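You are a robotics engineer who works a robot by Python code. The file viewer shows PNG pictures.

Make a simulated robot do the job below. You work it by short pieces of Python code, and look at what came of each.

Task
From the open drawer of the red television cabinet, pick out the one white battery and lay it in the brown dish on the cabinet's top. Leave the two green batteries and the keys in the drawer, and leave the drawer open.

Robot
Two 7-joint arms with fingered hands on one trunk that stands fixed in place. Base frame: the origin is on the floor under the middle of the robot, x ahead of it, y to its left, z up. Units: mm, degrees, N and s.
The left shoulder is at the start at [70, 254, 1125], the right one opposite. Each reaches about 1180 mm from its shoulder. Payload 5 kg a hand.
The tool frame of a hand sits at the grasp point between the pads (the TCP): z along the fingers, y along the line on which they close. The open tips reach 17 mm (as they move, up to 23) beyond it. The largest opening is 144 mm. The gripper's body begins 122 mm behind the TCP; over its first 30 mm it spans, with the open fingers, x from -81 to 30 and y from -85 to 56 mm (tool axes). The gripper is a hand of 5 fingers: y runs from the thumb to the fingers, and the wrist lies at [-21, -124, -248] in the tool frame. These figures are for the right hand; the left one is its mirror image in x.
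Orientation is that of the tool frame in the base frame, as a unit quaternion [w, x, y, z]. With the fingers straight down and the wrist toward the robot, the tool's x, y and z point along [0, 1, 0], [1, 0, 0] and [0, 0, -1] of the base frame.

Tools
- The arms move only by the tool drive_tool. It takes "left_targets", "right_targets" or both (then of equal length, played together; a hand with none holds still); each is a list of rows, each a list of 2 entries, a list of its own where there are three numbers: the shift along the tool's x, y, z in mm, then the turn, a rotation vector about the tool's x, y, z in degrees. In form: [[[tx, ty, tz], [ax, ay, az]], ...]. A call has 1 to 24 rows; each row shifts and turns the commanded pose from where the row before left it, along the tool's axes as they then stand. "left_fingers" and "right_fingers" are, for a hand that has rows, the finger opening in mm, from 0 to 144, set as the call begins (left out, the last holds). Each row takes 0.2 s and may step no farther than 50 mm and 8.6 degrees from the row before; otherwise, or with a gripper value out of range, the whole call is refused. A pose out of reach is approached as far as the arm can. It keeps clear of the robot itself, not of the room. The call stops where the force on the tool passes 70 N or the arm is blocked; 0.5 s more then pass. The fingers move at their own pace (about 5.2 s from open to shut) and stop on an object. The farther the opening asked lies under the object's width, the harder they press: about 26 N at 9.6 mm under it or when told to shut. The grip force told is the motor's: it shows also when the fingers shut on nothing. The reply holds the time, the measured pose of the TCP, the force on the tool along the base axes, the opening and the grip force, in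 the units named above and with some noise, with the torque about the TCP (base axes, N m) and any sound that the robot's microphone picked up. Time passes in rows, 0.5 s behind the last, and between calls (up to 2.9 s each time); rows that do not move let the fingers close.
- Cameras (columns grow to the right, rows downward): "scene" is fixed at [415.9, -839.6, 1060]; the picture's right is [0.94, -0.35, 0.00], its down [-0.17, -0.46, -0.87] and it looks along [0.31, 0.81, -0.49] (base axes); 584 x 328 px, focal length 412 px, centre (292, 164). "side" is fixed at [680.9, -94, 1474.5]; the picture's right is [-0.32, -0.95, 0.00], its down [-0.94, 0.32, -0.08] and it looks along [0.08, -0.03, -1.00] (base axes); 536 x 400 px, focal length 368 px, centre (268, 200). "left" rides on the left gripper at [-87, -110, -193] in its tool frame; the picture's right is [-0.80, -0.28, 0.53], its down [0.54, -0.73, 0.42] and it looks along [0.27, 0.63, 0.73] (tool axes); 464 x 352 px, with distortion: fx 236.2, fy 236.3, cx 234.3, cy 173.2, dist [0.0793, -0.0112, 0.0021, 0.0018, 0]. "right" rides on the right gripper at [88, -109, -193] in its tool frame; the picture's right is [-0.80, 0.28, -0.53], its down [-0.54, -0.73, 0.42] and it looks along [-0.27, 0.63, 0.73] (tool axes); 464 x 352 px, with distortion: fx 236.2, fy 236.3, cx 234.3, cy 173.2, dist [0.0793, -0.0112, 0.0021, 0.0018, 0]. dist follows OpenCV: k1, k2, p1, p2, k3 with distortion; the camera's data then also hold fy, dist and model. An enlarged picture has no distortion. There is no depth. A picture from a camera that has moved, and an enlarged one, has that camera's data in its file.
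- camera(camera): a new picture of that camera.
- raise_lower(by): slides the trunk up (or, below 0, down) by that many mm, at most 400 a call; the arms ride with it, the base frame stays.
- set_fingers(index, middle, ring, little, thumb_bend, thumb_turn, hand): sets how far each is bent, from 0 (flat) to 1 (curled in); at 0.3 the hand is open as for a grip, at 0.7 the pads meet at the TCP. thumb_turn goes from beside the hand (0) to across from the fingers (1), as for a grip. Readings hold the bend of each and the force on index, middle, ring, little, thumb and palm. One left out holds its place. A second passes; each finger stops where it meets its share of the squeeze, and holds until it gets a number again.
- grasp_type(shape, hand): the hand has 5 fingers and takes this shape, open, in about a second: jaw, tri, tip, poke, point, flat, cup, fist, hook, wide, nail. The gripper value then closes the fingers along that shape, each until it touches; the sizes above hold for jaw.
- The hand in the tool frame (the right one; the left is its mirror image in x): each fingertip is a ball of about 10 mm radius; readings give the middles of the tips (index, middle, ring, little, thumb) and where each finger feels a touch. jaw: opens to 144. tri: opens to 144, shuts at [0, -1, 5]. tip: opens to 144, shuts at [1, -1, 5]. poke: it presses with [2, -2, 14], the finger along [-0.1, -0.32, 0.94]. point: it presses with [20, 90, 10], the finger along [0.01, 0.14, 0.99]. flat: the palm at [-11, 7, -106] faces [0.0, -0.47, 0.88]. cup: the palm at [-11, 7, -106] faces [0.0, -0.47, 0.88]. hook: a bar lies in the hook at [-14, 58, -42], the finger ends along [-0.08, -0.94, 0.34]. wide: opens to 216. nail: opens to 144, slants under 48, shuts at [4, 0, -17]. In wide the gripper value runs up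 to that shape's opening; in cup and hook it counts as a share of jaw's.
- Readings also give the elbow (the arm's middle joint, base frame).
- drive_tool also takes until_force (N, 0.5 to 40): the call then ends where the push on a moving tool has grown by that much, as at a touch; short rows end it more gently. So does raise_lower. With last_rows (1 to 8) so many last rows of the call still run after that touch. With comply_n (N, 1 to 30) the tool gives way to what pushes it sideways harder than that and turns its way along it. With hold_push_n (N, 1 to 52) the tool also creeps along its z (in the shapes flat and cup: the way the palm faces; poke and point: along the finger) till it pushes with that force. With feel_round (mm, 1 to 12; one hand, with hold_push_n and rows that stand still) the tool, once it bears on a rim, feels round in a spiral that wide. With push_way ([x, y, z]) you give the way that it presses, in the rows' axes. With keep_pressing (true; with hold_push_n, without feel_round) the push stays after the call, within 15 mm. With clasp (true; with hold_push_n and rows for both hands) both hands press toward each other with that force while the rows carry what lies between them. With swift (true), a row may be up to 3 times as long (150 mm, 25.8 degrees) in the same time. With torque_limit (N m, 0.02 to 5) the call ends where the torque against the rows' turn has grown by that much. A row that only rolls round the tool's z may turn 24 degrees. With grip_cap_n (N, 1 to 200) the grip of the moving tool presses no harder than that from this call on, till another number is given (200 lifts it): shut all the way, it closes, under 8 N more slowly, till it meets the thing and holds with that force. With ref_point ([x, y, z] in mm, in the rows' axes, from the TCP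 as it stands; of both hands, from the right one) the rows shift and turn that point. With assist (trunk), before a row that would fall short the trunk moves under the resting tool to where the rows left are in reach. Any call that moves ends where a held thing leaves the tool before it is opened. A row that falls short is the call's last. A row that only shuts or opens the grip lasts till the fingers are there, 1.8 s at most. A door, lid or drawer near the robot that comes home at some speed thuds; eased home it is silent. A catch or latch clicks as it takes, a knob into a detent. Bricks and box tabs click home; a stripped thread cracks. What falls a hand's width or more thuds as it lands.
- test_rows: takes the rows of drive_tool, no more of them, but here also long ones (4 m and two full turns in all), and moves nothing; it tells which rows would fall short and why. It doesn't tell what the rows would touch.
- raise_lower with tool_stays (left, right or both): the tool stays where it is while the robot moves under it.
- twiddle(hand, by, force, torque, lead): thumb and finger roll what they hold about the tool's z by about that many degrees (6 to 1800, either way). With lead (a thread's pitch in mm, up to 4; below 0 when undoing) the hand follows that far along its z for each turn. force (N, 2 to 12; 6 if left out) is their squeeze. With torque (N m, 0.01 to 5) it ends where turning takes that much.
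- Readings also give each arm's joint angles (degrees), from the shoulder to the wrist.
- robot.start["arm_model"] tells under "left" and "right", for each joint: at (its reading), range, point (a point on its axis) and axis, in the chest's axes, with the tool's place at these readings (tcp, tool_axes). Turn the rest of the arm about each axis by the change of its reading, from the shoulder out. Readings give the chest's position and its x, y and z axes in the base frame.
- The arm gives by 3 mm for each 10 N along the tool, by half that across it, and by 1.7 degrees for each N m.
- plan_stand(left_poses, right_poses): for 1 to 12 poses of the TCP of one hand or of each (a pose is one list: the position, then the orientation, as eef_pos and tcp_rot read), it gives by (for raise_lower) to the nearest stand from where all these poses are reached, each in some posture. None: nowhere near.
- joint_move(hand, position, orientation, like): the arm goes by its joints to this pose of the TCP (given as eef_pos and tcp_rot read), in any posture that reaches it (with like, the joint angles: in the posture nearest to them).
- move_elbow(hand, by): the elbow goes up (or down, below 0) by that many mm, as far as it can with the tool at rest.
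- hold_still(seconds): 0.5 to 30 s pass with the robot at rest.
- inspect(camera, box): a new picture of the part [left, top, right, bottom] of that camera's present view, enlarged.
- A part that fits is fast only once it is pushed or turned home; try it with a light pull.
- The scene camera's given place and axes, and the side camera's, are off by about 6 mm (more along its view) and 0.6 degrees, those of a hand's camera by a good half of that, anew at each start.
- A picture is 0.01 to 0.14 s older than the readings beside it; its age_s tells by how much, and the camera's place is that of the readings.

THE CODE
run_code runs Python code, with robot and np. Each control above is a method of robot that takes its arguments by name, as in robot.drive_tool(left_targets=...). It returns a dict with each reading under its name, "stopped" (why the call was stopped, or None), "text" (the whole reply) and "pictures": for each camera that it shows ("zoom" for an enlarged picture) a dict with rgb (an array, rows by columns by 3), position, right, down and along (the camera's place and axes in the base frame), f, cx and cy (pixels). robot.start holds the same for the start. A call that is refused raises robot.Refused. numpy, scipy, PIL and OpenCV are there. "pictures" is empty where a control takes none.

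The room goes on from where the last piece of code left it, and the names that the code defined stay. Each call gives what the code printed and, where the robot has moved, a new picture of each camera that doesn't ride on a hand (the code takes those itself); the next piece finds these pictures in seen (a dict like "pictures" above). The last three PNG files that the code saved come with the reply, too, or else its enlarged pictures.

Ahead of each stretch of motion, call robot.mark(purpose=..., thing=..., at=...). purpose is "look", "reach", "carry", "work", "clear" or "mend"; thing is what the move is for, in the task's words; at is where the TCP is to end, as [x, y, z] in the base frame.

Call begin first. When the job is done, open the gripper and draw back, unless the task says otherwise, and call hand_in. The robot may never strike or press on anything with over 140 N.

Request:
begin()

```text
The code runs in /workdir/runs/start0.
t: 0.0
left_eef_pos: [581.5, 153.7, 828.1]
left_tcp_rot: [-0.002, 0.707, 0.707, 0.0]
left_contact_force: [0.9, 0.5, 0.2]
left_wrist_torque: [-0.04, -0.01, 0.01]
left_opening: 143.5
left_gripper_force: 0.0
left_shape: jaw
left_bend: [0.3, 0.3, 0.3, 0.3, 0.3, 0.97]
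left_finger forces: [0.1, 0.0, 0.0, 0.1, 0.0, 0.0]
left_fingertips: [[-9.1, 81.2, 5.0], [16.4, 81.9, 6.4], [39.3, 84.1, -0.1], [61.0, 79.7, -27.1], [-0.2, -82.9, 2.9]]
left_joint angles: [30.8, 27.4, -30.2, 137.4, 22.1, -115.4, 45.2]
left_elbow: [312.0, 452.9, 777.0]
right_eef_pos: [684.3, -480.1, 835.8]
right_tcp_rot: [-0.001, 0.707, 0.707, 0.001]
right_contact_force: [-0.1, -0.5, 0.2]
right_wrist_torque: [0.05, 0.0, 0.0]
right_opening: 143.9
right_gripper_force: 0.1
right_shape: jaw
right_bend: [0.3, 0.3, 0.3, 0.3, 0.3, 0.97]
right_finger forces: [0.0, 0.1, 0.0, 0.0, 0.0, 0.1]
right_fingertips: [[8.7, 81.0, 4.6], [-16.6, 82.0, 6.0], [-39.0, 82.7, -0.2], [-60.8, 80.4, -26.0], [-0.7, -82.8, 3.0]]
right_joint angles: [28.5, 70.7, -22.4, 114.8, 57.9, -71.8, 32.5]
right_elbow: [180.4, -689.5, 994.5]
trunk travel left (down, up): [-223.0, 717.0]
chest position: [4.7, -1.4, 1124.5]
chest axes: [[1.0, -0.0002, -0.0044], [0.0002, 1.0, 0.0015], [0.0044, -0.0015, 1.0]]
at 0 s; pictures: scene, side
```

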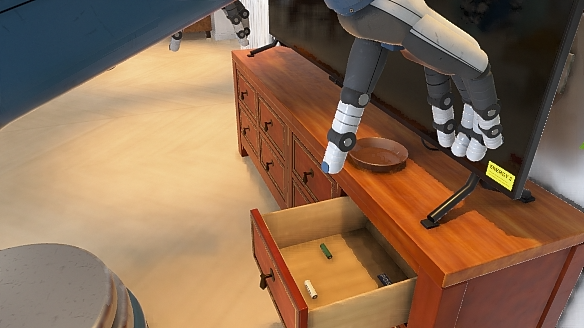

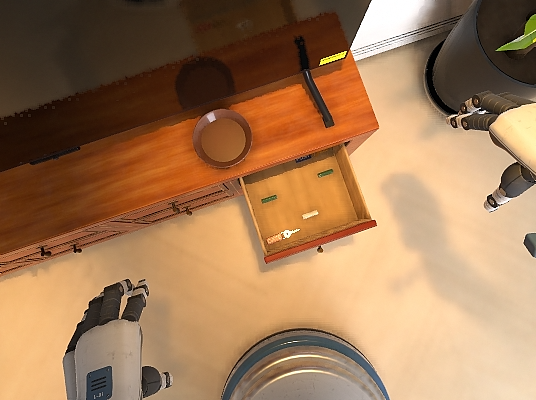

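```python
from PIL import Image
import json
print(robot.start.keys())
for k,p in robot.start['pictures'].items():
    print(k,{a:b for a,b in p.items() if a!='rgb'})
print(robot.start['arm_model'])
z1=robot.inspect(camera='side',box=[230,135,390,275])
z2=robot.inspect(camera='scene',box=[240,185,430,328])
z3=robot.inspect(camera='side',box=[180,95,270,180])
for z in (z1,z2,z3):
    p=z['pictures']['zoom']; print(p['rgb'].shape,{a:b for a,b in p.items() if a!='rgb'})
```

```text
dict_keys(['stopped', 'text', 't', 'left_eef_pos', 'left_tcp_rot', 'left_contact_force', 'left_wrist_torque', 'left_opening', 'left_gripper_force', 'left_shape', 'left_bend', 'left_finger forces', 'left_fingertips', 'left_joint angles', 'left_elbow', 'right_eef_pos', 'right_tcp_rot', 'right_contact_force', 'right_wrist_torque', 'right_opening', 'right_gripper_force', 'right_shape', 'right_bend', 'right_finger forces', 'right_fingertips', 'right_joint angles', 'right_elbow', 'trunk travel left (down, up)', 'chest position', 'chest axes', 'pictures', 'arm_model'])
scene {'position': array([ 415.9, -839.6, 1060. ]), 'right': array([ 0.9351, -0.3543,  0.    ]), 'down': array([-0.1742, -0.4598, -0.8708]), 'along': array([ 0.3085,  0.8143, -0.4917]), 'f': 412.1, 'cx': 292.0, 'cy': 164.0, 'age_s': 0.069}
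right {'position': array([ 576. , -392.8, 1028.7]), 'right': array([ 0.2837, -0.7969,  0.5334]), 'down': array([-0.7259, -0.5419, -0.4235]), 'along': array([ 0.6266, -0.2671, -0.7322]), 'f': 236.2, 'cx': 234.3, 'cy': 173.2, 'fy': 236.3, 'dist': array([ 0.0793, -0.0112,  0.0021,  0.0018,  0.    ]), 'model': 'radial', 'age_s': 0.045}
left {'position': array([ 471.5,   65.4, 1020.6]), 'right': array([-0.2856, -0.7947, -0.5356]), 'down': array([-0.7251,  0.5446, -0.4215]), 'along': array([ 0.6266,  0.268 , -0.7318]), 'f': 236.2, 'cx': 234.3, 'cy': 173.2, 'fy': 236.3, 'dist': array([ 0.0793, -0.0112,  0.0021,  0.0018,  0.    ]), 'model': 'radial', 'age_s': 0.048}
side {'position': array([ 680.9,  -94. , 1474.5]), 'right': array([-0.3208, -0.9471,  0.    ]), 'down': array([-0.9439,  0.3197, -0.0826]), 'along': array([ 0.0782, -0.0265, -0.9966]), 'f': 368.5, 'cx': 268.0, 'cy': 200.0, 'age_s': 0.126}
{'left': {'at': [30.85, 27.35, -30.2, 137.41, 22.08, -115.43, 45.21], 'range': [[-66.0, 170.0], [-23.0, 147.0], [-147.0, 147.0], [2.0, 144.0], [-164.0, 164.0], [-115.0, 115.0], [-172.0, 172.0]], 'point': [[65.1, 173.4, 0.5], [65.1, 255.4, 0.3], [129.5, 319.8, -106.5], [310.0, 454.2, -347.2], [376.9, 365.2, -258.0], [448.5, 177.3, -43.9], [482.0, 177.2, -87.5]], 'axis': [[0.0, -1.0, 0.0015], [0.8563, 0.0008, 0.5165], [-0.4588, -0.4583, 0.7612], [-0.2256, -0.7686, -0.5987], [-0.244, 0.6395, -0.729], [-0.5636, -0.7053, -0.4301], [-0.608, 0.0017, 0.794]], 'slides': [False, False, False, False, False, False, False], 'tcp': [574.7, 155.5, -291.1], 'tool_axes': [[0.0001, 1.0, -0.002], [1.0, -0.0001, 0.0077], [0.0077, -0.002, -1.0]]}, 'right': {'at': [28.55, 70.74, -22.44, 114.81, 57.95, -71.83, 32.51], 'range': [[-66.0, 170.0], [-23.0, 147.0], [-147.0, 147.0], [2.0, 144.0], [-164.0, 164.0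], [-115.0, 115.0], [-172.0, 172.0]], 'point': [[65.1, -170.0, 1.0], [65.1, -252.0, 1.1], [87.4, -384.6, -39.3], [174.0, -689.6, -129.0], [307.8, -647.2, -103.3], [550.5, -497.2, -33.4], [583.9, -497.3, -77.1]], 'axis': [[0.0, -1.0, 0.0015], [-0.8763, -0.0007, -0.4818], [0.1589, -0.9445, -0.2877], [-0.0859, -0.3035, 0.949], [0.8261, 0.5108, 0.2381], [0.4265, -0.8428, 0.3283], [0.6076, -0.0019, -0.7942]], 'slides': [False, False, False, False, False, False, False], 'tcp': [676.6, -476.5, -280.7], 'tool_axes': [[0.0004, 1.0, -0.0021], [1.0, -0.0004, 0.0073], [0.0073, -0.0021, -1.0]]}}
(400, 536, 3) {'position': array([ 680.9,  -94. , 1474.5]), 'right': array([-0.3208, -0.9471,  0.    ]), 'down': array([-0.9439,  0.3197, -0.0826]), 'along': array([ 0.0782, -0.0265, -0.9966]), 'f': 1052.9, 'cx': 148.0, 'cy': 185.7, 'age_s': 0.126}
(328, 584, 3) {'position': array([ 415.9, -839.6, 1060. ]), 'right': array([ 0.9351, -0.3543,  0.    ]), 'down': array([-0.1742, -0.4598, -0.8708]), 'along': array([ 0.3085,  0.8143, -0.4917]), 'f': 945.2, 'cx': 193.4, 'cy': -48.2, 'age_s': 0.069}
(400, 536, 3) {'position': array([ 680.9,  -94. , 1474.5]), 'right': array([-0.3208, -0.9471,  0.    ]), 'down': array([-0.9439,  0.3197, -0.0826]), 'along': array([ 0.0782, -0.0265, -0.9966]), 'f': 1734.2, 'cx': 470.4, 'cy': 494.1, 'age_s': 0.126}
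at 0 s; pictures: 002_zoom.png, 003_zoom.png, 004_zoom.png
```

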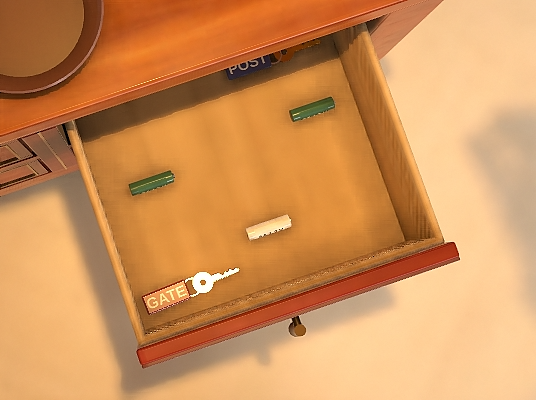

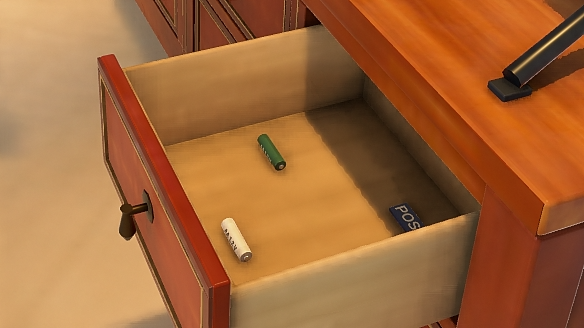

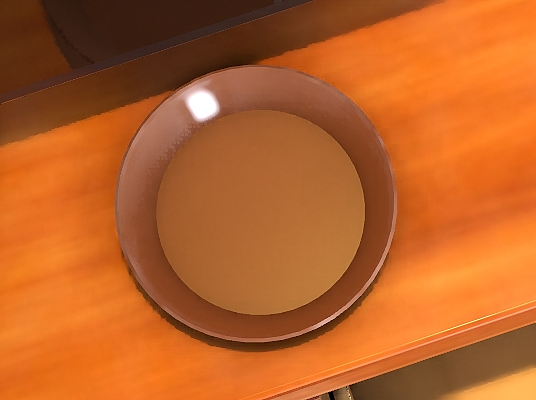

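```python
import cv2
def save(p,name,s=2):
    im=Image.fromarray(p['rgb']); im=im.resize((im.width*s,im.height*s),Image.LANCZOS); im.save(name)
def ray(p,u,v):
    if 'dist' in p:
        K=np.array([[p['f'],0,p['cx']],[0,p['fy'],p['cy']],[0,0,1]])
        x,y=cv2.undistortPoints(np.array([[[u,v]]],float),K,np.array(p['dist']))[0,0]
    else:
        x=(u-p['cx'])/p['f']; y=(v-p['cy'])/p['f']
    d=p['along']+x*p['right']+y*p['down']
    return np.array(p['position']),d/np.linalg.norm(d)
def tri(*rs):
    A=np.zeros((3,3));b=np.zeros(3)
    for o,d in rs:
        M=np.eye(3)-np.outer(d,d);A+=M;b+=M@o
    x=np.linalg.solve(A,b)
    return x.round(1),[round(float(np.linalg.norm(np.cross(x-o,d))),1) for o,d in rs]
def onz(r,z):
    o,d=r; return (o+d*(z-o[2])/d[2]).round(1)
def proj(p,X):
    d=np.array(X,float)-p['position']
    x=d@p['right']/(d@p['along']); y=d@p['down']/(d@p['along'])
    if 'dist' in p:
        k1,k2,p1,p2,k3=p['dist'];r2=x*x+y*y
        x,y=(x*(1+k1*r2+k2*r2*r2)+2*p1*x*y+p2*(r2+2*x*x), y*(1+k1*r2+k2*r2*r2)+p1*(r2+2*y*y)+2*p2*x*y)
    return np.array([p['cx']+p['f']*x,p['cy']+p.get('fy',p['f'])*y])
A1=z1['pictures']['zoom'];B1=z2['pictures']['zoom'];Adish=z3['pictures']['zoom']
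A2=robot.inspect(camera='side',box=[270,185,350,245])['pictures']['zoom']
B2=robot.inspect(camera='scene',box=[265,262,361,316])['pictures']['zoom']
R0=robot.camera(camera='right')['pictures']['right']
save(A2,'a.png');save(B2,'b.png');save(R0,'c.png')
```

```text
at 0 s; pictures: a.png, b.png, c.png
```

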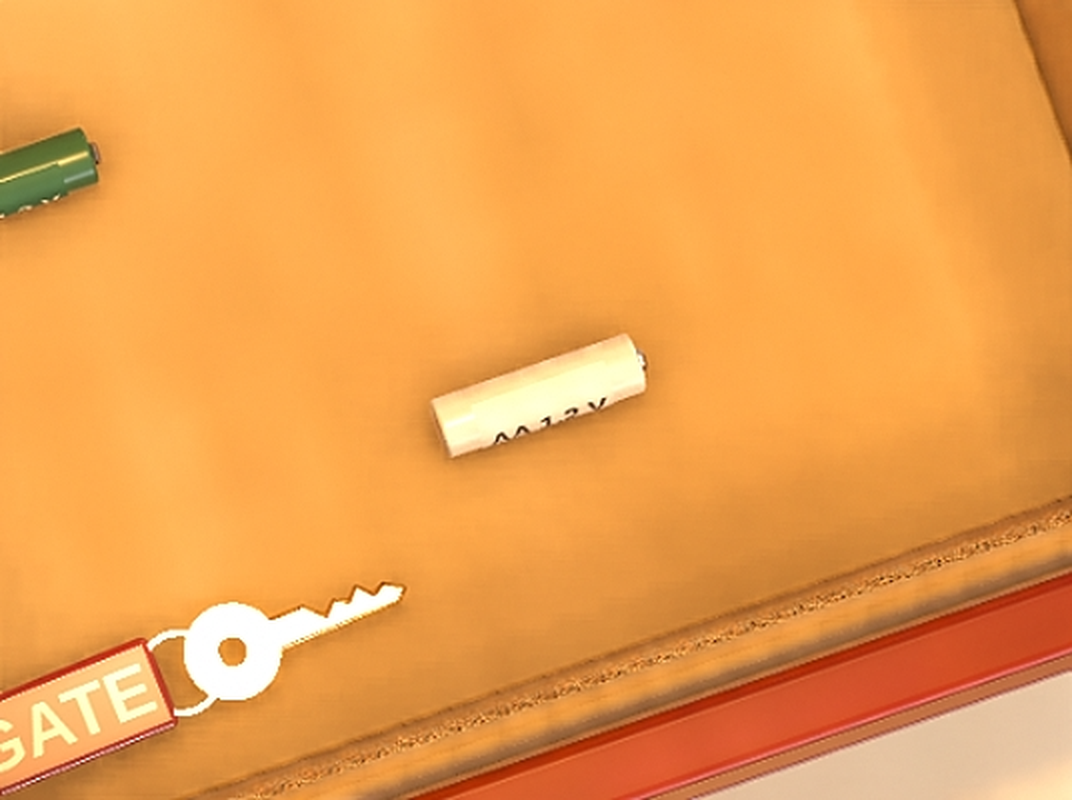

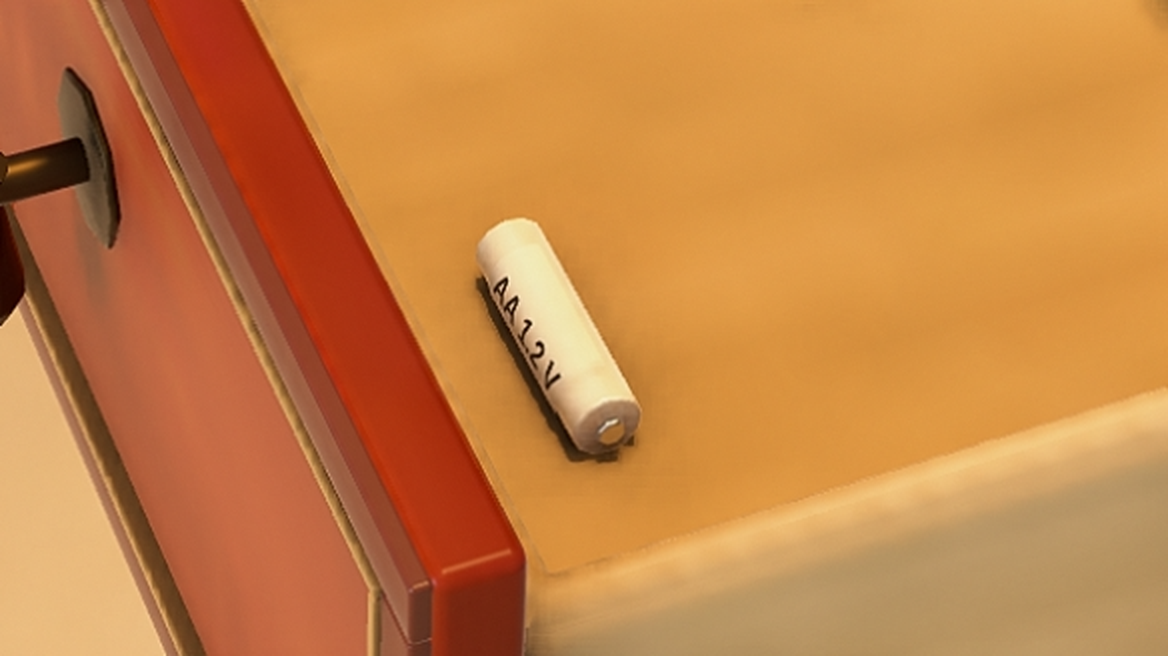

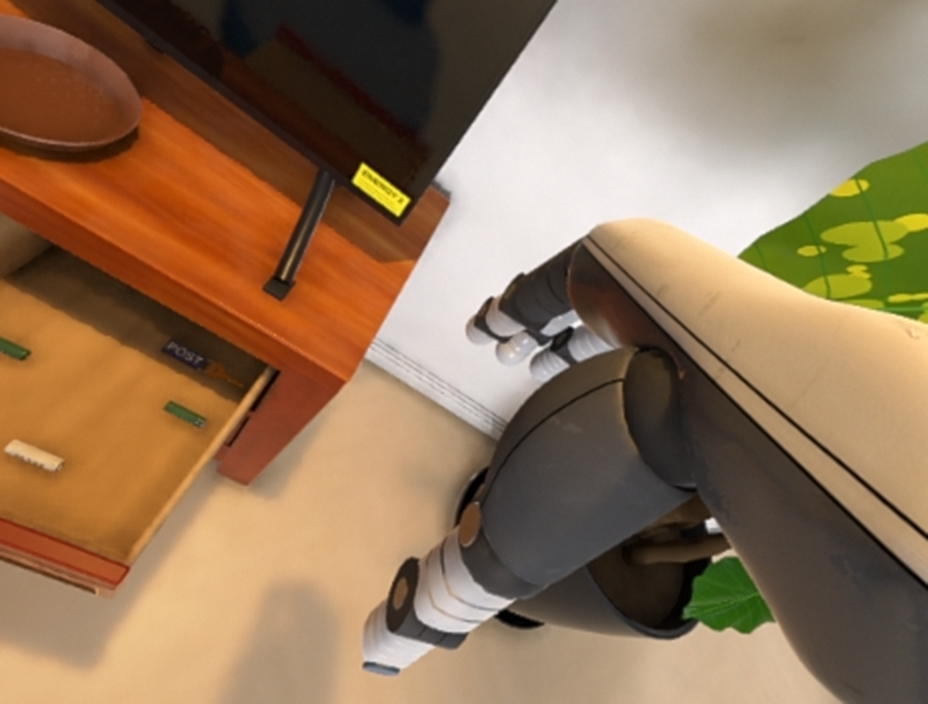

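```python
R1=robot.inspect(camera='right',box=[0,150,150,310])['pictures']['zoom']
L0=robot.camera(camera='left')['pictures']['left']
B3=robot.inspect(camera='scene',box=[330,120,430,185])['pictures']['zoom']
save(R1,'a.png');save(L0,'b.png');save(B3,'c.png')
print('plus',tri(ray(A2,644/2,361/2),ray(B2,611/2,431/2)))
print('plus3',tri(ray(A2,644/2,361/2),ray(B2,611/2,431/2),ray(R0,61/2,465/2)))
print('minus',tri(ray(A2,441/2,430/2),ray(B2,508/2,245/2)))
print('drawer front top right (inner)',tri(ray(A1,456,243),ray(B1,229,280)))
print('drawer front top left (inner)',tri(ray(A1,137,349),ray(B1,113,55)))
print('green1 plus',tri(ray(A1,175,177),ray(B1,281,166)))
print('back left floor corner',tri(ray(A1,88,110),ray(B1,363,98)))
S=robot.start['pictures']
print('top corner',tri(ray(S['side'],379,127),ray(S['scene'],444,275)))
print('foot',tri(ray(S['side'],329,123),ray(S['scene'],430,222)))
```

```text
plus (array([ 687.9, -256.4,  362. ]), [3.1, 3.1])
plus3 (array([ 689.1, -256.4,  362.2]), [4.4, 2.0, 2.5])
minus (array([ 687.9, -207.7,  361.6]), [3.2, 3.2])
drawer front top right (inner) (array([ 617.3, -376.9,  488.2]), [2.7, 2.7])
drawer front top left (inner) (array([619.3, -62.3, 486.3]), [2.0, 2.0])
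green1 plus (array([ 771.1, -155. ,  364.7]), [3.8, 3.8])
back left floor corner (array([881.1, -98.5, 382.6]), [21.0, 21.0])
top corner (array([ 840. , -447.5,  551.5]), [0.5, 0.5])
foot (array([ 892.2, -329.4,  564.1]), [5.2, 5.2])
at 0 s; pictures: a.png, b.png, c.png
```

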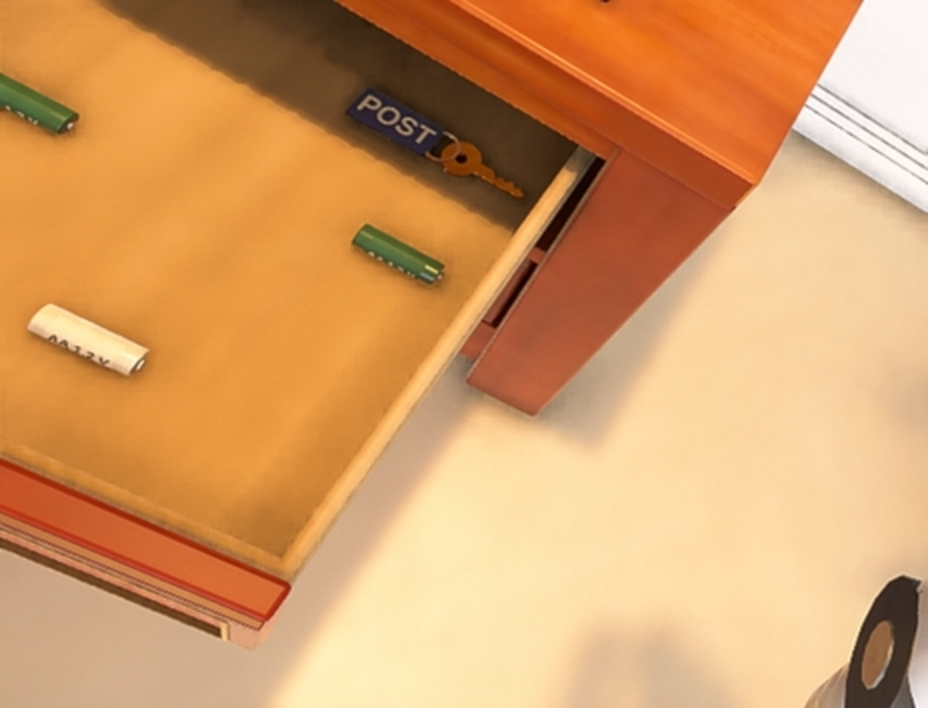

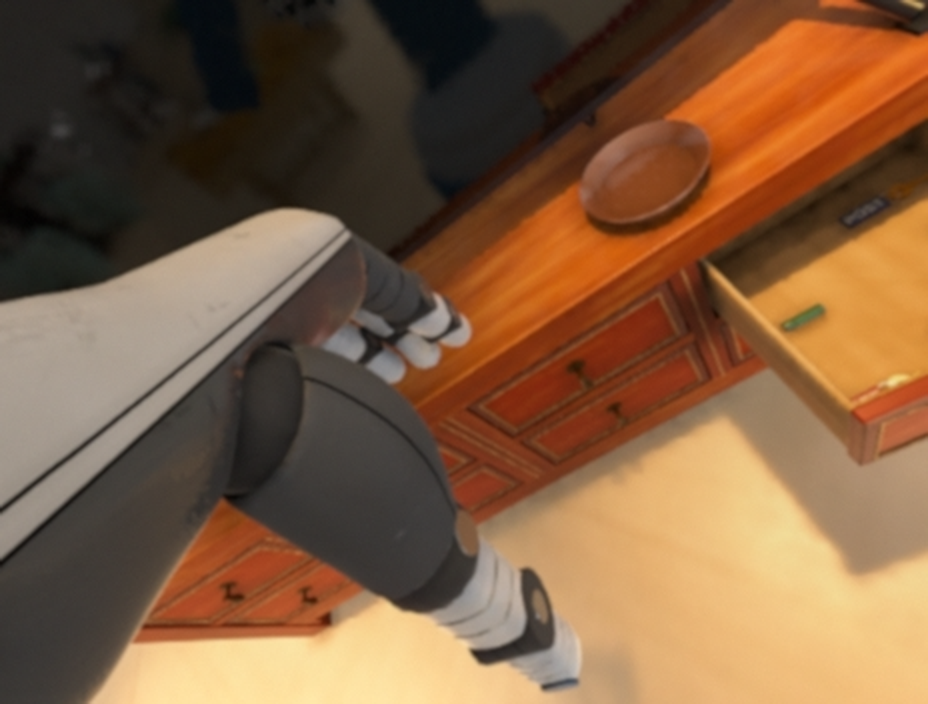

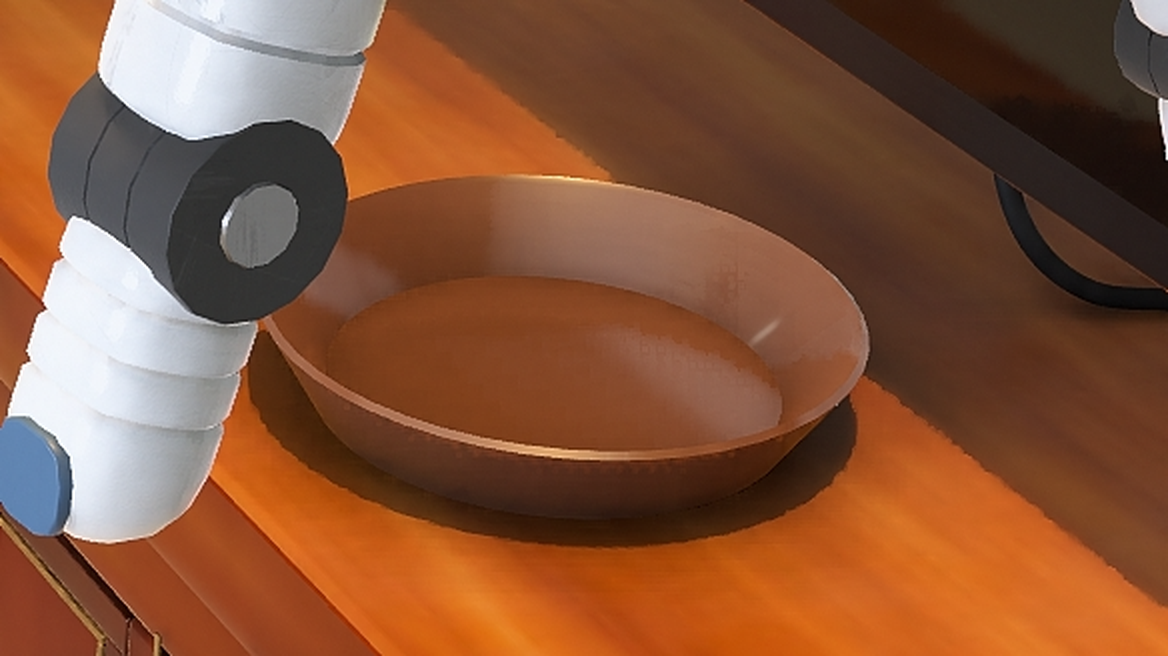

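```python
from scipy.spatial.transform import Rotation as Rot, Slerp
from scipy.optimize import least_squares
print('plus3',tri(ray(A2,644/2,361/2),ray(B2,611/2,431/2),ray(R1,140/2,364/2)))
print('inner corner front right top',tri(ray(B2,548/2,574/2),ray(R1,283/2,556/2),ray(A1,432,238)))
print('red corner',tri(ray(B2,520/2,545/2),ray(R1,291/2,585/2),ray(A1,456,243)))
print('top corner',tri(ray(S['side'],379,127),ray(S['scene'],444,275),ray(R1,753/2,184/2)))
print('green2 plus',tri(ray(A1,335,103),ray(R1,441/2,276/2)))
for n,(u,v),z in [('left wall back',(74,122),472),('left wall front',(143,340),472),('right wall back',(357,27),472),('top edge',(200,78),551),('key tip',(240,270),356),('key tag',(146,305),356)]:
    print(n,onz(ray(A1,u,v),z))
def circ(obs,x0):
    def res(x):
        return [np.linalg.norm((o+d*(x[2]-o[2])/d[2])[:2]-x[:2])-x[3] for o,d in obs]
    s=least_squares(res,x0);return s.x.round(1),np.round(s.fun,1)
rim=[ray(Adish,*q) for q in [(116,205),(397,203),(256,65),(258,342)]]+[ray(B3,q[0]/2,q[1]/2) for q in [(540,175),(870,345),(600,461),(350,200),(300,365),(800,425),(760,226)]]
flo=[ray(Adish,*q) for q in [(156,212),(365,212),(260,110),(261,315)]]+[ray(B3,q[0]/2,q[1]/2) for q in [(520,276),(326,355),(782,405),(700,318),(400,292)]]
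print('rim',circ(rim,[920,-45,575,70]));print('floor',circ(flo,[920,-45,555,55]))
print('tv corner',tri(ray(S['scene'],519,200),ray(R0,400/2,224/2),ray(S['side'],347,58)))
print('tv label',tri(ray(S['scene'],500,176),ray(R0,381/2,190/2),ray(S['side'],333,58)))
def Rdown(yaw):
    c,s=np.cos(np.radians(yaw)),np.sin(np.radians(yaw))
    return Rot.from_matrix(np.array([[-s,c,0],[c,s,0],[0,0,-1]]).T)
def q_of(R):
    x,y,z,w=R.as_quat();return [float(w),float(x),float(y),float(z)]
def R_of(q): return Rot.from_quat([q[1],q[2],q[3],q[0]])
print(robot.plan_stand(right_poses=[[688,-232,375]+q_of(Rdown(90)),[688,-232,620]+q_of(Rdown(90)),[915,-45,580]+q_of(Rdown(45))])['text'])
H=robot.inspect(camera='scene',box=[270,0,570,180])['pictures']['zoom'];save(H,'a.png')
```

```text
plus3 (array([ 688.7, -256.4,  362.1]), [3.9, 2.4, 1.6])
inner corner front right top (array([ 629.2, -365. ,  464.8]), [1.3, 3.5, 4.7])
red corner (array([ 619.1, -376.8,  488.6]), [1.5, 2.9, 4.3])
top corner (array([ 840.4, -447.2,  551.6]), [0.8, 0.5, 0.8])
green2 plus (array([ 789.7, -341.4,  368.3]), [2.8, 2.8])
left wall back [840.5 -73.  472. ]
left wall front [622.7 -69.3 472. ]
right wall back [ 840.6 -361.6  472. ]
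top edge [ 829.4 -193.   551. ]
key tip [ 652.6 -187.3  356. ]
key tag [649.6 -81.2 356. ]
rim (array([935.2, -63.1, 584.7,  74.7]), array([-0.3, -2. , -5.6,  3.4,  1.4,  2.2,  1.7, -1.8, -3. ,  1.7,  2.2]))
floor (array([935. , -62.5, 564.2,  56. ]), array([ 0.5, -0.8, -4.4,  3.6,  0.7, -3.2,  3.1,  1.5, -1.2]))
tv corner (array([1012.2, -403.4,  634.2]), [8.1, 3.8, 6.0])
tv label (array([1007.3, -362.2,  662.7]), [2.9, 0.6, 2.4])
by: -200.0
at 0 s; pictures: scene, side, a.png
```

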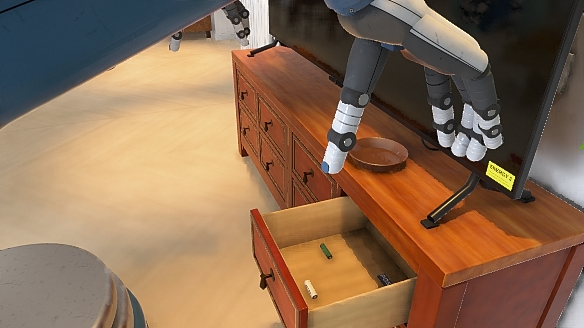

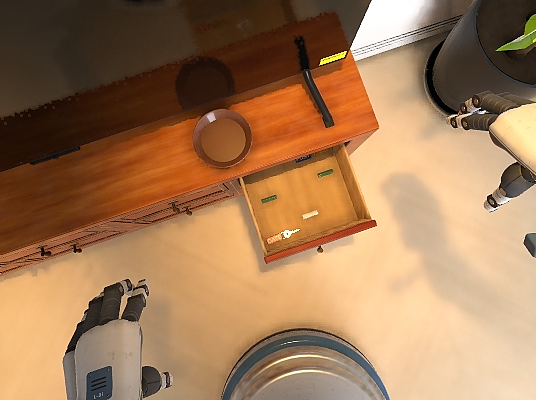

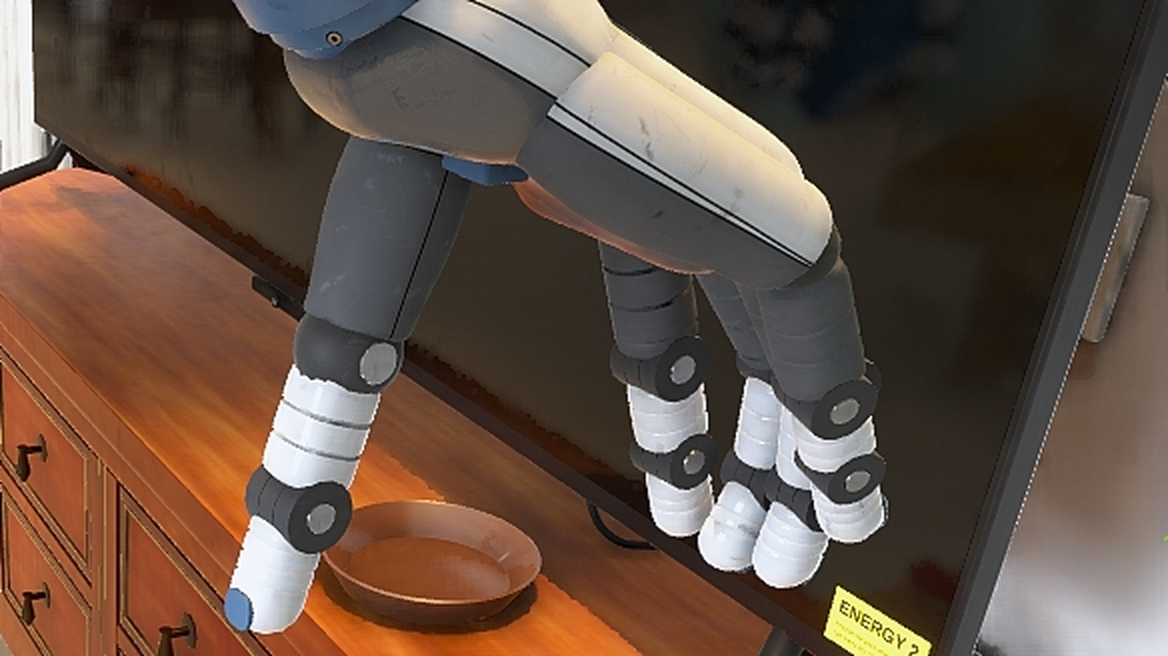

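```python
def rows_from(p,R,poses):
    rows=[]
    for p2,R2 in poses:
        rows.append([R.inv().apply(np.array(p2,float)-p).tolist(),np.degrees((R.inv()*R2).as_rotvec()).tolist()])
        p,R=np.array(p2,float),R2
    return rows
p0=np.array(robot.start['right_eef_pos']);Rr0=R_of(robot.start['right_tcp_rot'])
print(robot.test_rows(right_targets=rows_from(p0,Rr0,[([688,-232,560],Rdown(90)),([688,-232,375],Rdown(90)),([688,-232,630],Rdown(90)),([925,-62,630],Rdown(20)),([925,-62,580],Rdown(20))]))['text'])
for P,y in [([688,-232,372],90),([925,-62,580],0),([925,-62,580],20),([925,-62,580],45),([925,-62,630],30),([915,-62,580],70)]:
    print(P,y,robot.plan_stand(right_poses=[P+q_of(Rdown(y))])['text'])
for z in (0,300,500,700,900): print(z,onz(ray(S['side'],496,50),z),onz(ray(S['side'],435,80),z))
print('leaf',tri(ray(S['side'],496,50),ray(S['scene'],581,147)))
```

```text
every row is in reach
right fingertips at the last pose, as now bent (base frame): [[997.0, -25.0, 576.0], [1006.0, -48.0, 575.0], [1015.0, -69.0, 581.0], [1020.0, -91.0, 607.0], [846.0, -89.0, 578.0]]
[688, -232, 372] 90 by: -200.0
[925, -62, 580] 0 by: -200.0
[925, -62, 580] 20 by: -200.0
[925, -62, 580] 45 by: -200.0
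[925, -62, 630] 30 by: -200.0
[915, -62, 580] 70 by: -200.0
0 [ 1085.  -1231.1     0. ] [1046.1 -945.3    0. ]
300 [1002.8 -999.8  300. ] [ 971.8 -772.1  300. ]
500 [ 948.  -845.5  500. ] [ 922.3 -656.6  500. ]
700 [ 893.2 -691.3  700. ] [ 872.7 -541.1  700. ]
900 [ 838.4 -537.   900. ] [ 823.2 -425.7  900. ]
leaf (array([ 852.6, -574.9,  853.4]), [2.0, 2.0])
at 0 s; pictures: scene, side
```

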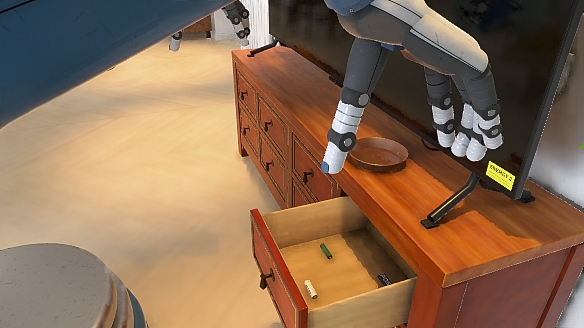

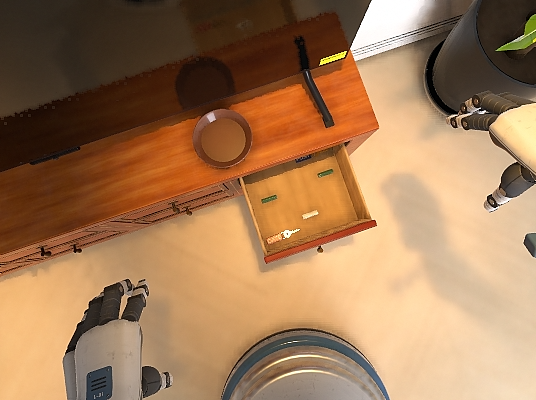

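```python
print(robot.plan_stand(right_poses=[list(p0)+q_of(Rdown(0))])['text'])
print(robot.plan_stand(right_poses=[[688,-232,560]+q_of(Rdown(90))])['text'])
print(robot.plan_stand(right_poses=[[688,-232,450]+q_of(Rdown(90))])['text'])
print(robot.test_rows(right_targets=rows_from(p0,Rr0,[([688,-232,560],Rdown(90))]+[([688,-232,z],Rdown(90)) for z in (375,350,325,300,275,250,225)]))['text'])
print(robot.test_rows(right_targets=rows_from(p0,Rr0,[([688,-232,560],Rdown(90)),([688,-232,375],Rdown(90)),([688,-232,630],Rdown(90)),([925,-62,630],Rdown(20))]+[([x,-62,575],Rdown(20)) for x in (925,945,965,985,1005,1025)]))['text'])
```

```text
by: 0.0
by: 0.0
by: -100.0
right hand would fall short: row 8 (row 8: the arm is stretched; short by 18.0 mm and 0.0 degrees; the last pose is in reach with the trunk moved by -150.0 mm; with assist the robot looks for a place from which the rows are in reach)
right fingertips at the last pose, as now bent (base frame): [[678.0, -151.0, 221.0], [703.0, -150.0, 220.0], [726.0, -149.0, 226.0], [748.0, -152.0, 252.0], [686.0, -315.0, 224.0]]
right hand would fall short: row 10 (row 10: the arm is stretched; short by 4.0 mm and 0.0 degrees; the last pose is in reach with the trunk moved by -50.0 mm; with assist the robot looks for a place from which the rows are in reach)
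right fingertips at the last pose, as now bent (base frame): [[1097.0, -25.0, 571.0], [1106.0, -48.0, 570.0], [1115.0, -69.0, 576.0], [1120.0, -91.0, 602.0], [946.0, -89.0, 573.0]]
at 0 s; pictures: scene, side
```

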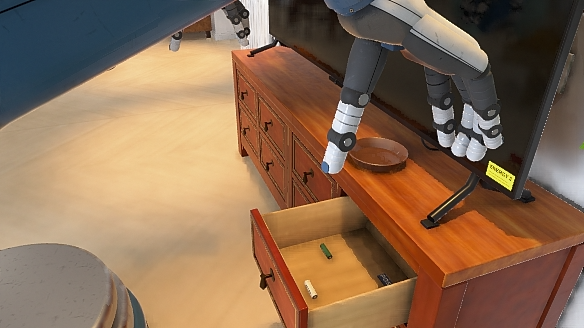

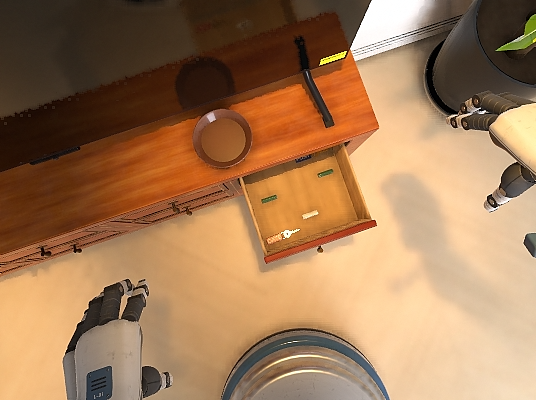

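```python
def show(r):
    print('stopped',r['stopped'])
    for k in r:
        if k.startswith('right_') or k in('t','chest position') or 'sound' in k: print(k,r[k])
def ease(t): return t*t*(3-2*t)
def bez(P,t):
    P=[np.array(x,float) for x in P]
    while len(P)>1: P=[a*(1-t)+b*t for a,b in zip(P,P[1:])]
    return P[0]
goal=[690,-232,425]
robot.mark(purpose='reach',thing='white battery',at=goal)
r=robot.grasp_type(shape='tip',hand='right');show(r)
p=np.array(r['right_eef_pos']);R=R_of(r['right_tcp_rot'])
N=20
poses=[(bez([p,[690,-232,770],goal],ease(i/N)),Rdown(90*ease(min(1,i/16)))) for i in range(1,N+1)]
rows=rows_from(p,R,poses)
print(max(np.linalg.norm(a) for a,b in rows),max(np.linalg.norm(b) for a,b in rows))
# clearance of the hand's box to the drawer's front, where it is lower than that front
box=np.array([[x,y,z] for x in(-82,34) for y in(-94,91) for z in(-184,-60,14)])
m=min([q[0] for pp,RR in poses for q in RR.apply(box)+pp if q[2]<495]);print('min x inside',m)
t=robot.test_rows(right_targets=rows);print(t['text'])
if m>635 and 'every row' in t['text']:
    r=robot.drive_tool(right_targets=rows,right_fingers=68);show(r)
    cmd_p,cmd_R=poses[-1]
    R2=robot.camera(camera='right')['pictures']['right'];save(R2,'a.png')
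    B4=robot.inspect(camera='scene',box=[240,215,400,320])['pictures']['zoom'];save(B4,'b.png')
```

```text
stopped None
t 0.9
right_eef_pos [683.8, -479.6, 835.9]
right_tcp_rot [-0.001, 0.708, 0.707, 0.001]
right_contact_force [0.3, 0.0, 0.4]
right_wrist_torque [-0.02, 0.0, -0.01]
right_opening 140.0
right_gripper_force 0.2
right_shape tip
right_bend [0.32, 0.9, 0.94, 0.93, 0.31, 0.97]
right_finger forces [0.1, 0.1, 0.1, 0.1, 0.0, 0.1]
right_fingertips [[0.5, 76.4, 6.2], [-12.9, -5.2, -60.1], [-37.6, -9.8, -75.9], [-52.4, -12.6, -80.7], [-0.7, -82.8, 3.0]]
right_joint angles [28.5, 70.8, -22.4, 114.9, 57.9, -71.9, 32.7]
right_elbow [180.4, -689.5, 994.5]
chest position [4.6, -1.4, 1124.5]
37.695573059143754 8.393554687499996
min x inside 655.9329408
every row is in reach
right fingertips at the last pose, as now bent (base frame): [[687.0, -156.0, 420.0], [702.0, -236.0, 486.0], [726.0, -241.0, 502.0], [741.0, -244.0, 507.0], [689.0, -315.0, 423.0]]
stopped None
t 6.0
right_eef_pos [687.2, -231.2, 427.2]
right_tcp_rot [0.001, 0.001, 1.0, -0.001]
right_contact_force [-0.2, -0.5, -0.6]
right_wrist_torque [0.0, 0.04, 0.02]
right_opening 65.9
right_gripper_force 0.1
right_shape tip
right_bend [0.51, 0.93, 0.95, 0.96, 0.53, 1.0]
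right_finger forces [0.0, 0.1, 0.0, 0.1, 0.1, 0.0]
right_fingertips [[0.3, 44.1, 6.5], [-13.5, -5.1, -66.6], [-34.6, -9.8, -77.9], [-50.7, -12.0, -87.3], [-0.7, -44.9, 4.2]]
right_joint angles [32.2, 32.6, -45.1, 68.7, 82.7, -67.1, -80.1]
right_elbow [306.9, -485.7, 793.0]
chest position [5.7, -1.6, 1124.5]
at 6 s; pictures: scene, side, a.png, b.png
```

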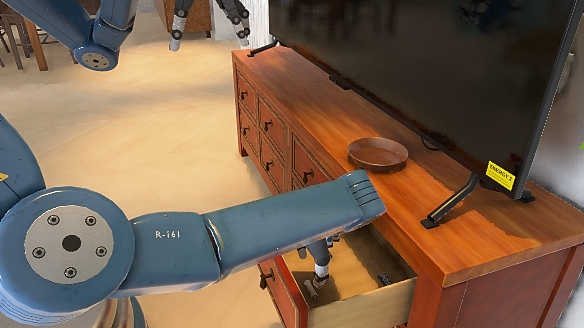

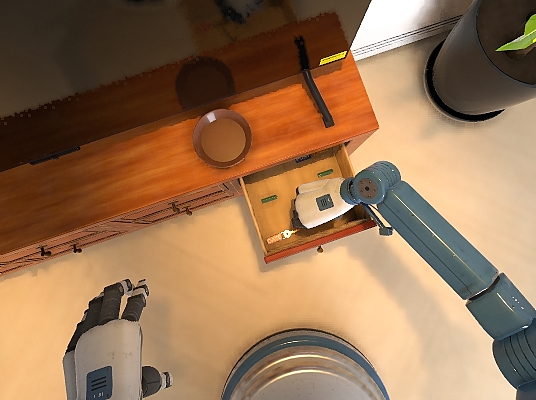

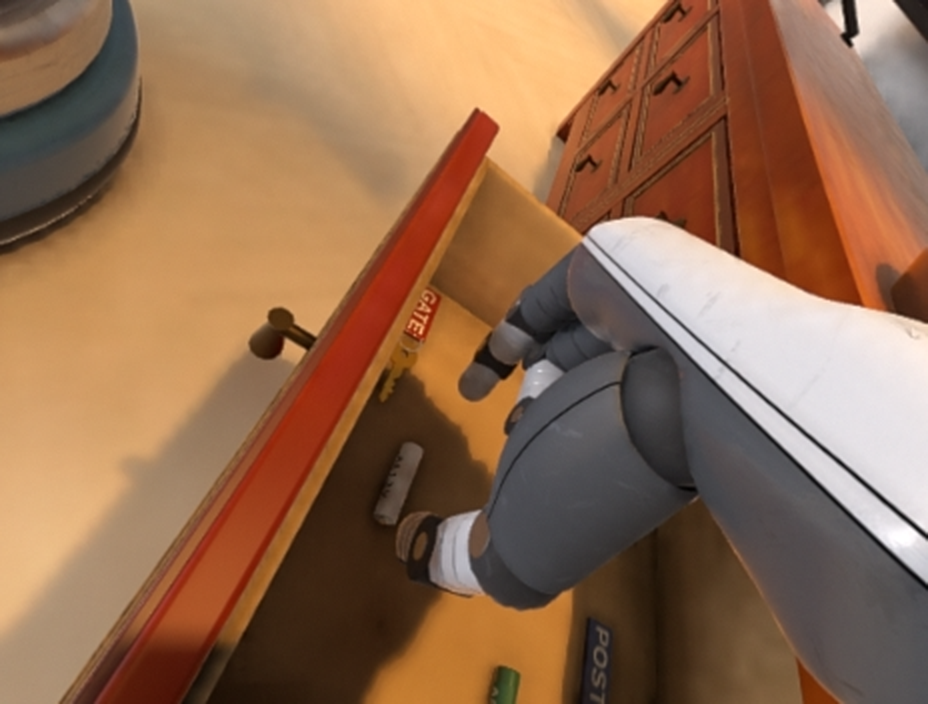

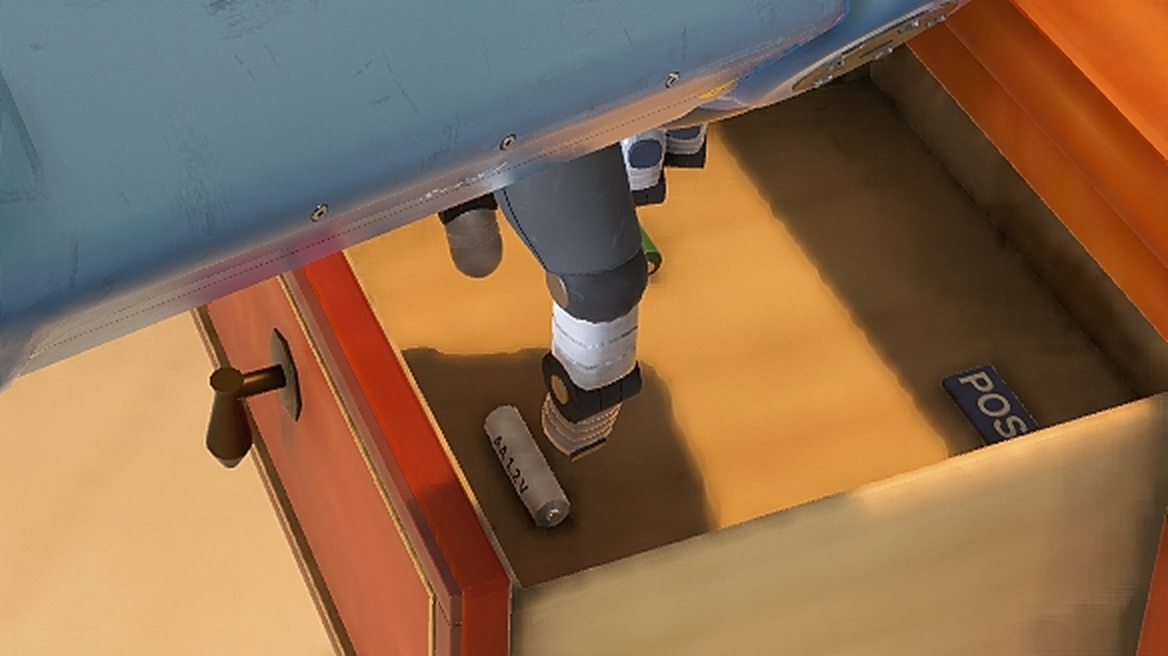

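```python
from PIL import ImageDraw
def tips(r):
    return R_of(r['right_tcp_rot']).apply(np.array(r['right_fingertips']))+np.array(r['right_eef_pos'])
def over(p,name,balls=(),pts=(),g=0.7,s=2):
    a=(255*(p['rgb']/255.)**g).astype(np.uint8)
    im=Image.fromarray(a); im=im.resize((im.width*s,im.height*s),Image.LANCZOS);d=ImageDraw.Draw(im)
    for X in balls:
        u,v=proj(p,X)*s; rad=10*p['f']/((X-p['position'])@p['along'])*s
        d.ellipse([u-rad,v-rad,u+rad,v+rad],outline=(0,255,0));d.ellipse([u-2,v-2,u+2,v+2],fill=(0,255,0));print(name,'ball',round(u),round(v),round(rad))
    for X in pts:
        u,v=proj(p,X)*s;d.ellipse([u-2,v-2,u+2,v+2],fill=(255,0,255));print(name,'pt',round(u),round(v))
    im.save(name)
z=robot.inspect(camera='right',box=[130,165,300,294]);print(z.keys());R3=z['pictures']['zoom']
print({a:b for a,b in R3.items() if a!='rgb'})
B5=robot.inspect(camera='scene',box=[255,240,367,303])['pictures']['zoom']
T=tips(z if 'right_fingertips' in z else r);print(T)
over(R3,'a.png',[T[0],T[4]],[[688.7,-256.4,362.1],[688.7,-207.7,362]])
over(B5,'b.png',[T[0],T[4]],[[688.7,-256.4,362.1],[688.7,-207.7,362]])
```

```text
dict_keys(['stopped', 'text', '2.76 times; it has an f, cx and cy of its own', 'pictures'])
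{'position': array([ 599.8, -340.2,  618.5]), 'right': array([0.7943, 0.2862, 0.5359]), 'down': array([ 0.5441, -0.7275, -0.4181]), 'along': array([ 0.2702,  0.6237, -0.7335]), 'f': 651.3, 'cx': 284.0, 'cy': 25.7, 'age_s': 0.035}
[[ 687.0012761  -187.11258996  420.61131387]
 [ 700.55666943 -236.19361972  493.83695029]
 [ 721.62459833 -240.91313606  505.18853773]
 [ 737.7013484  -243.12647622  514.62512782]
 [ 687.81849924 -276.10962737  423.09112813]]
a.png ball 603 144 49
a.png ball 464 573 63
a.png pt 357 518
a.png pt 440 313
b.png ball 489 176 46
b.png ball 660 453 50
b.png pt 617 598
b.png pt 528 438
at 6 s; pictures: a.png, b.png
```

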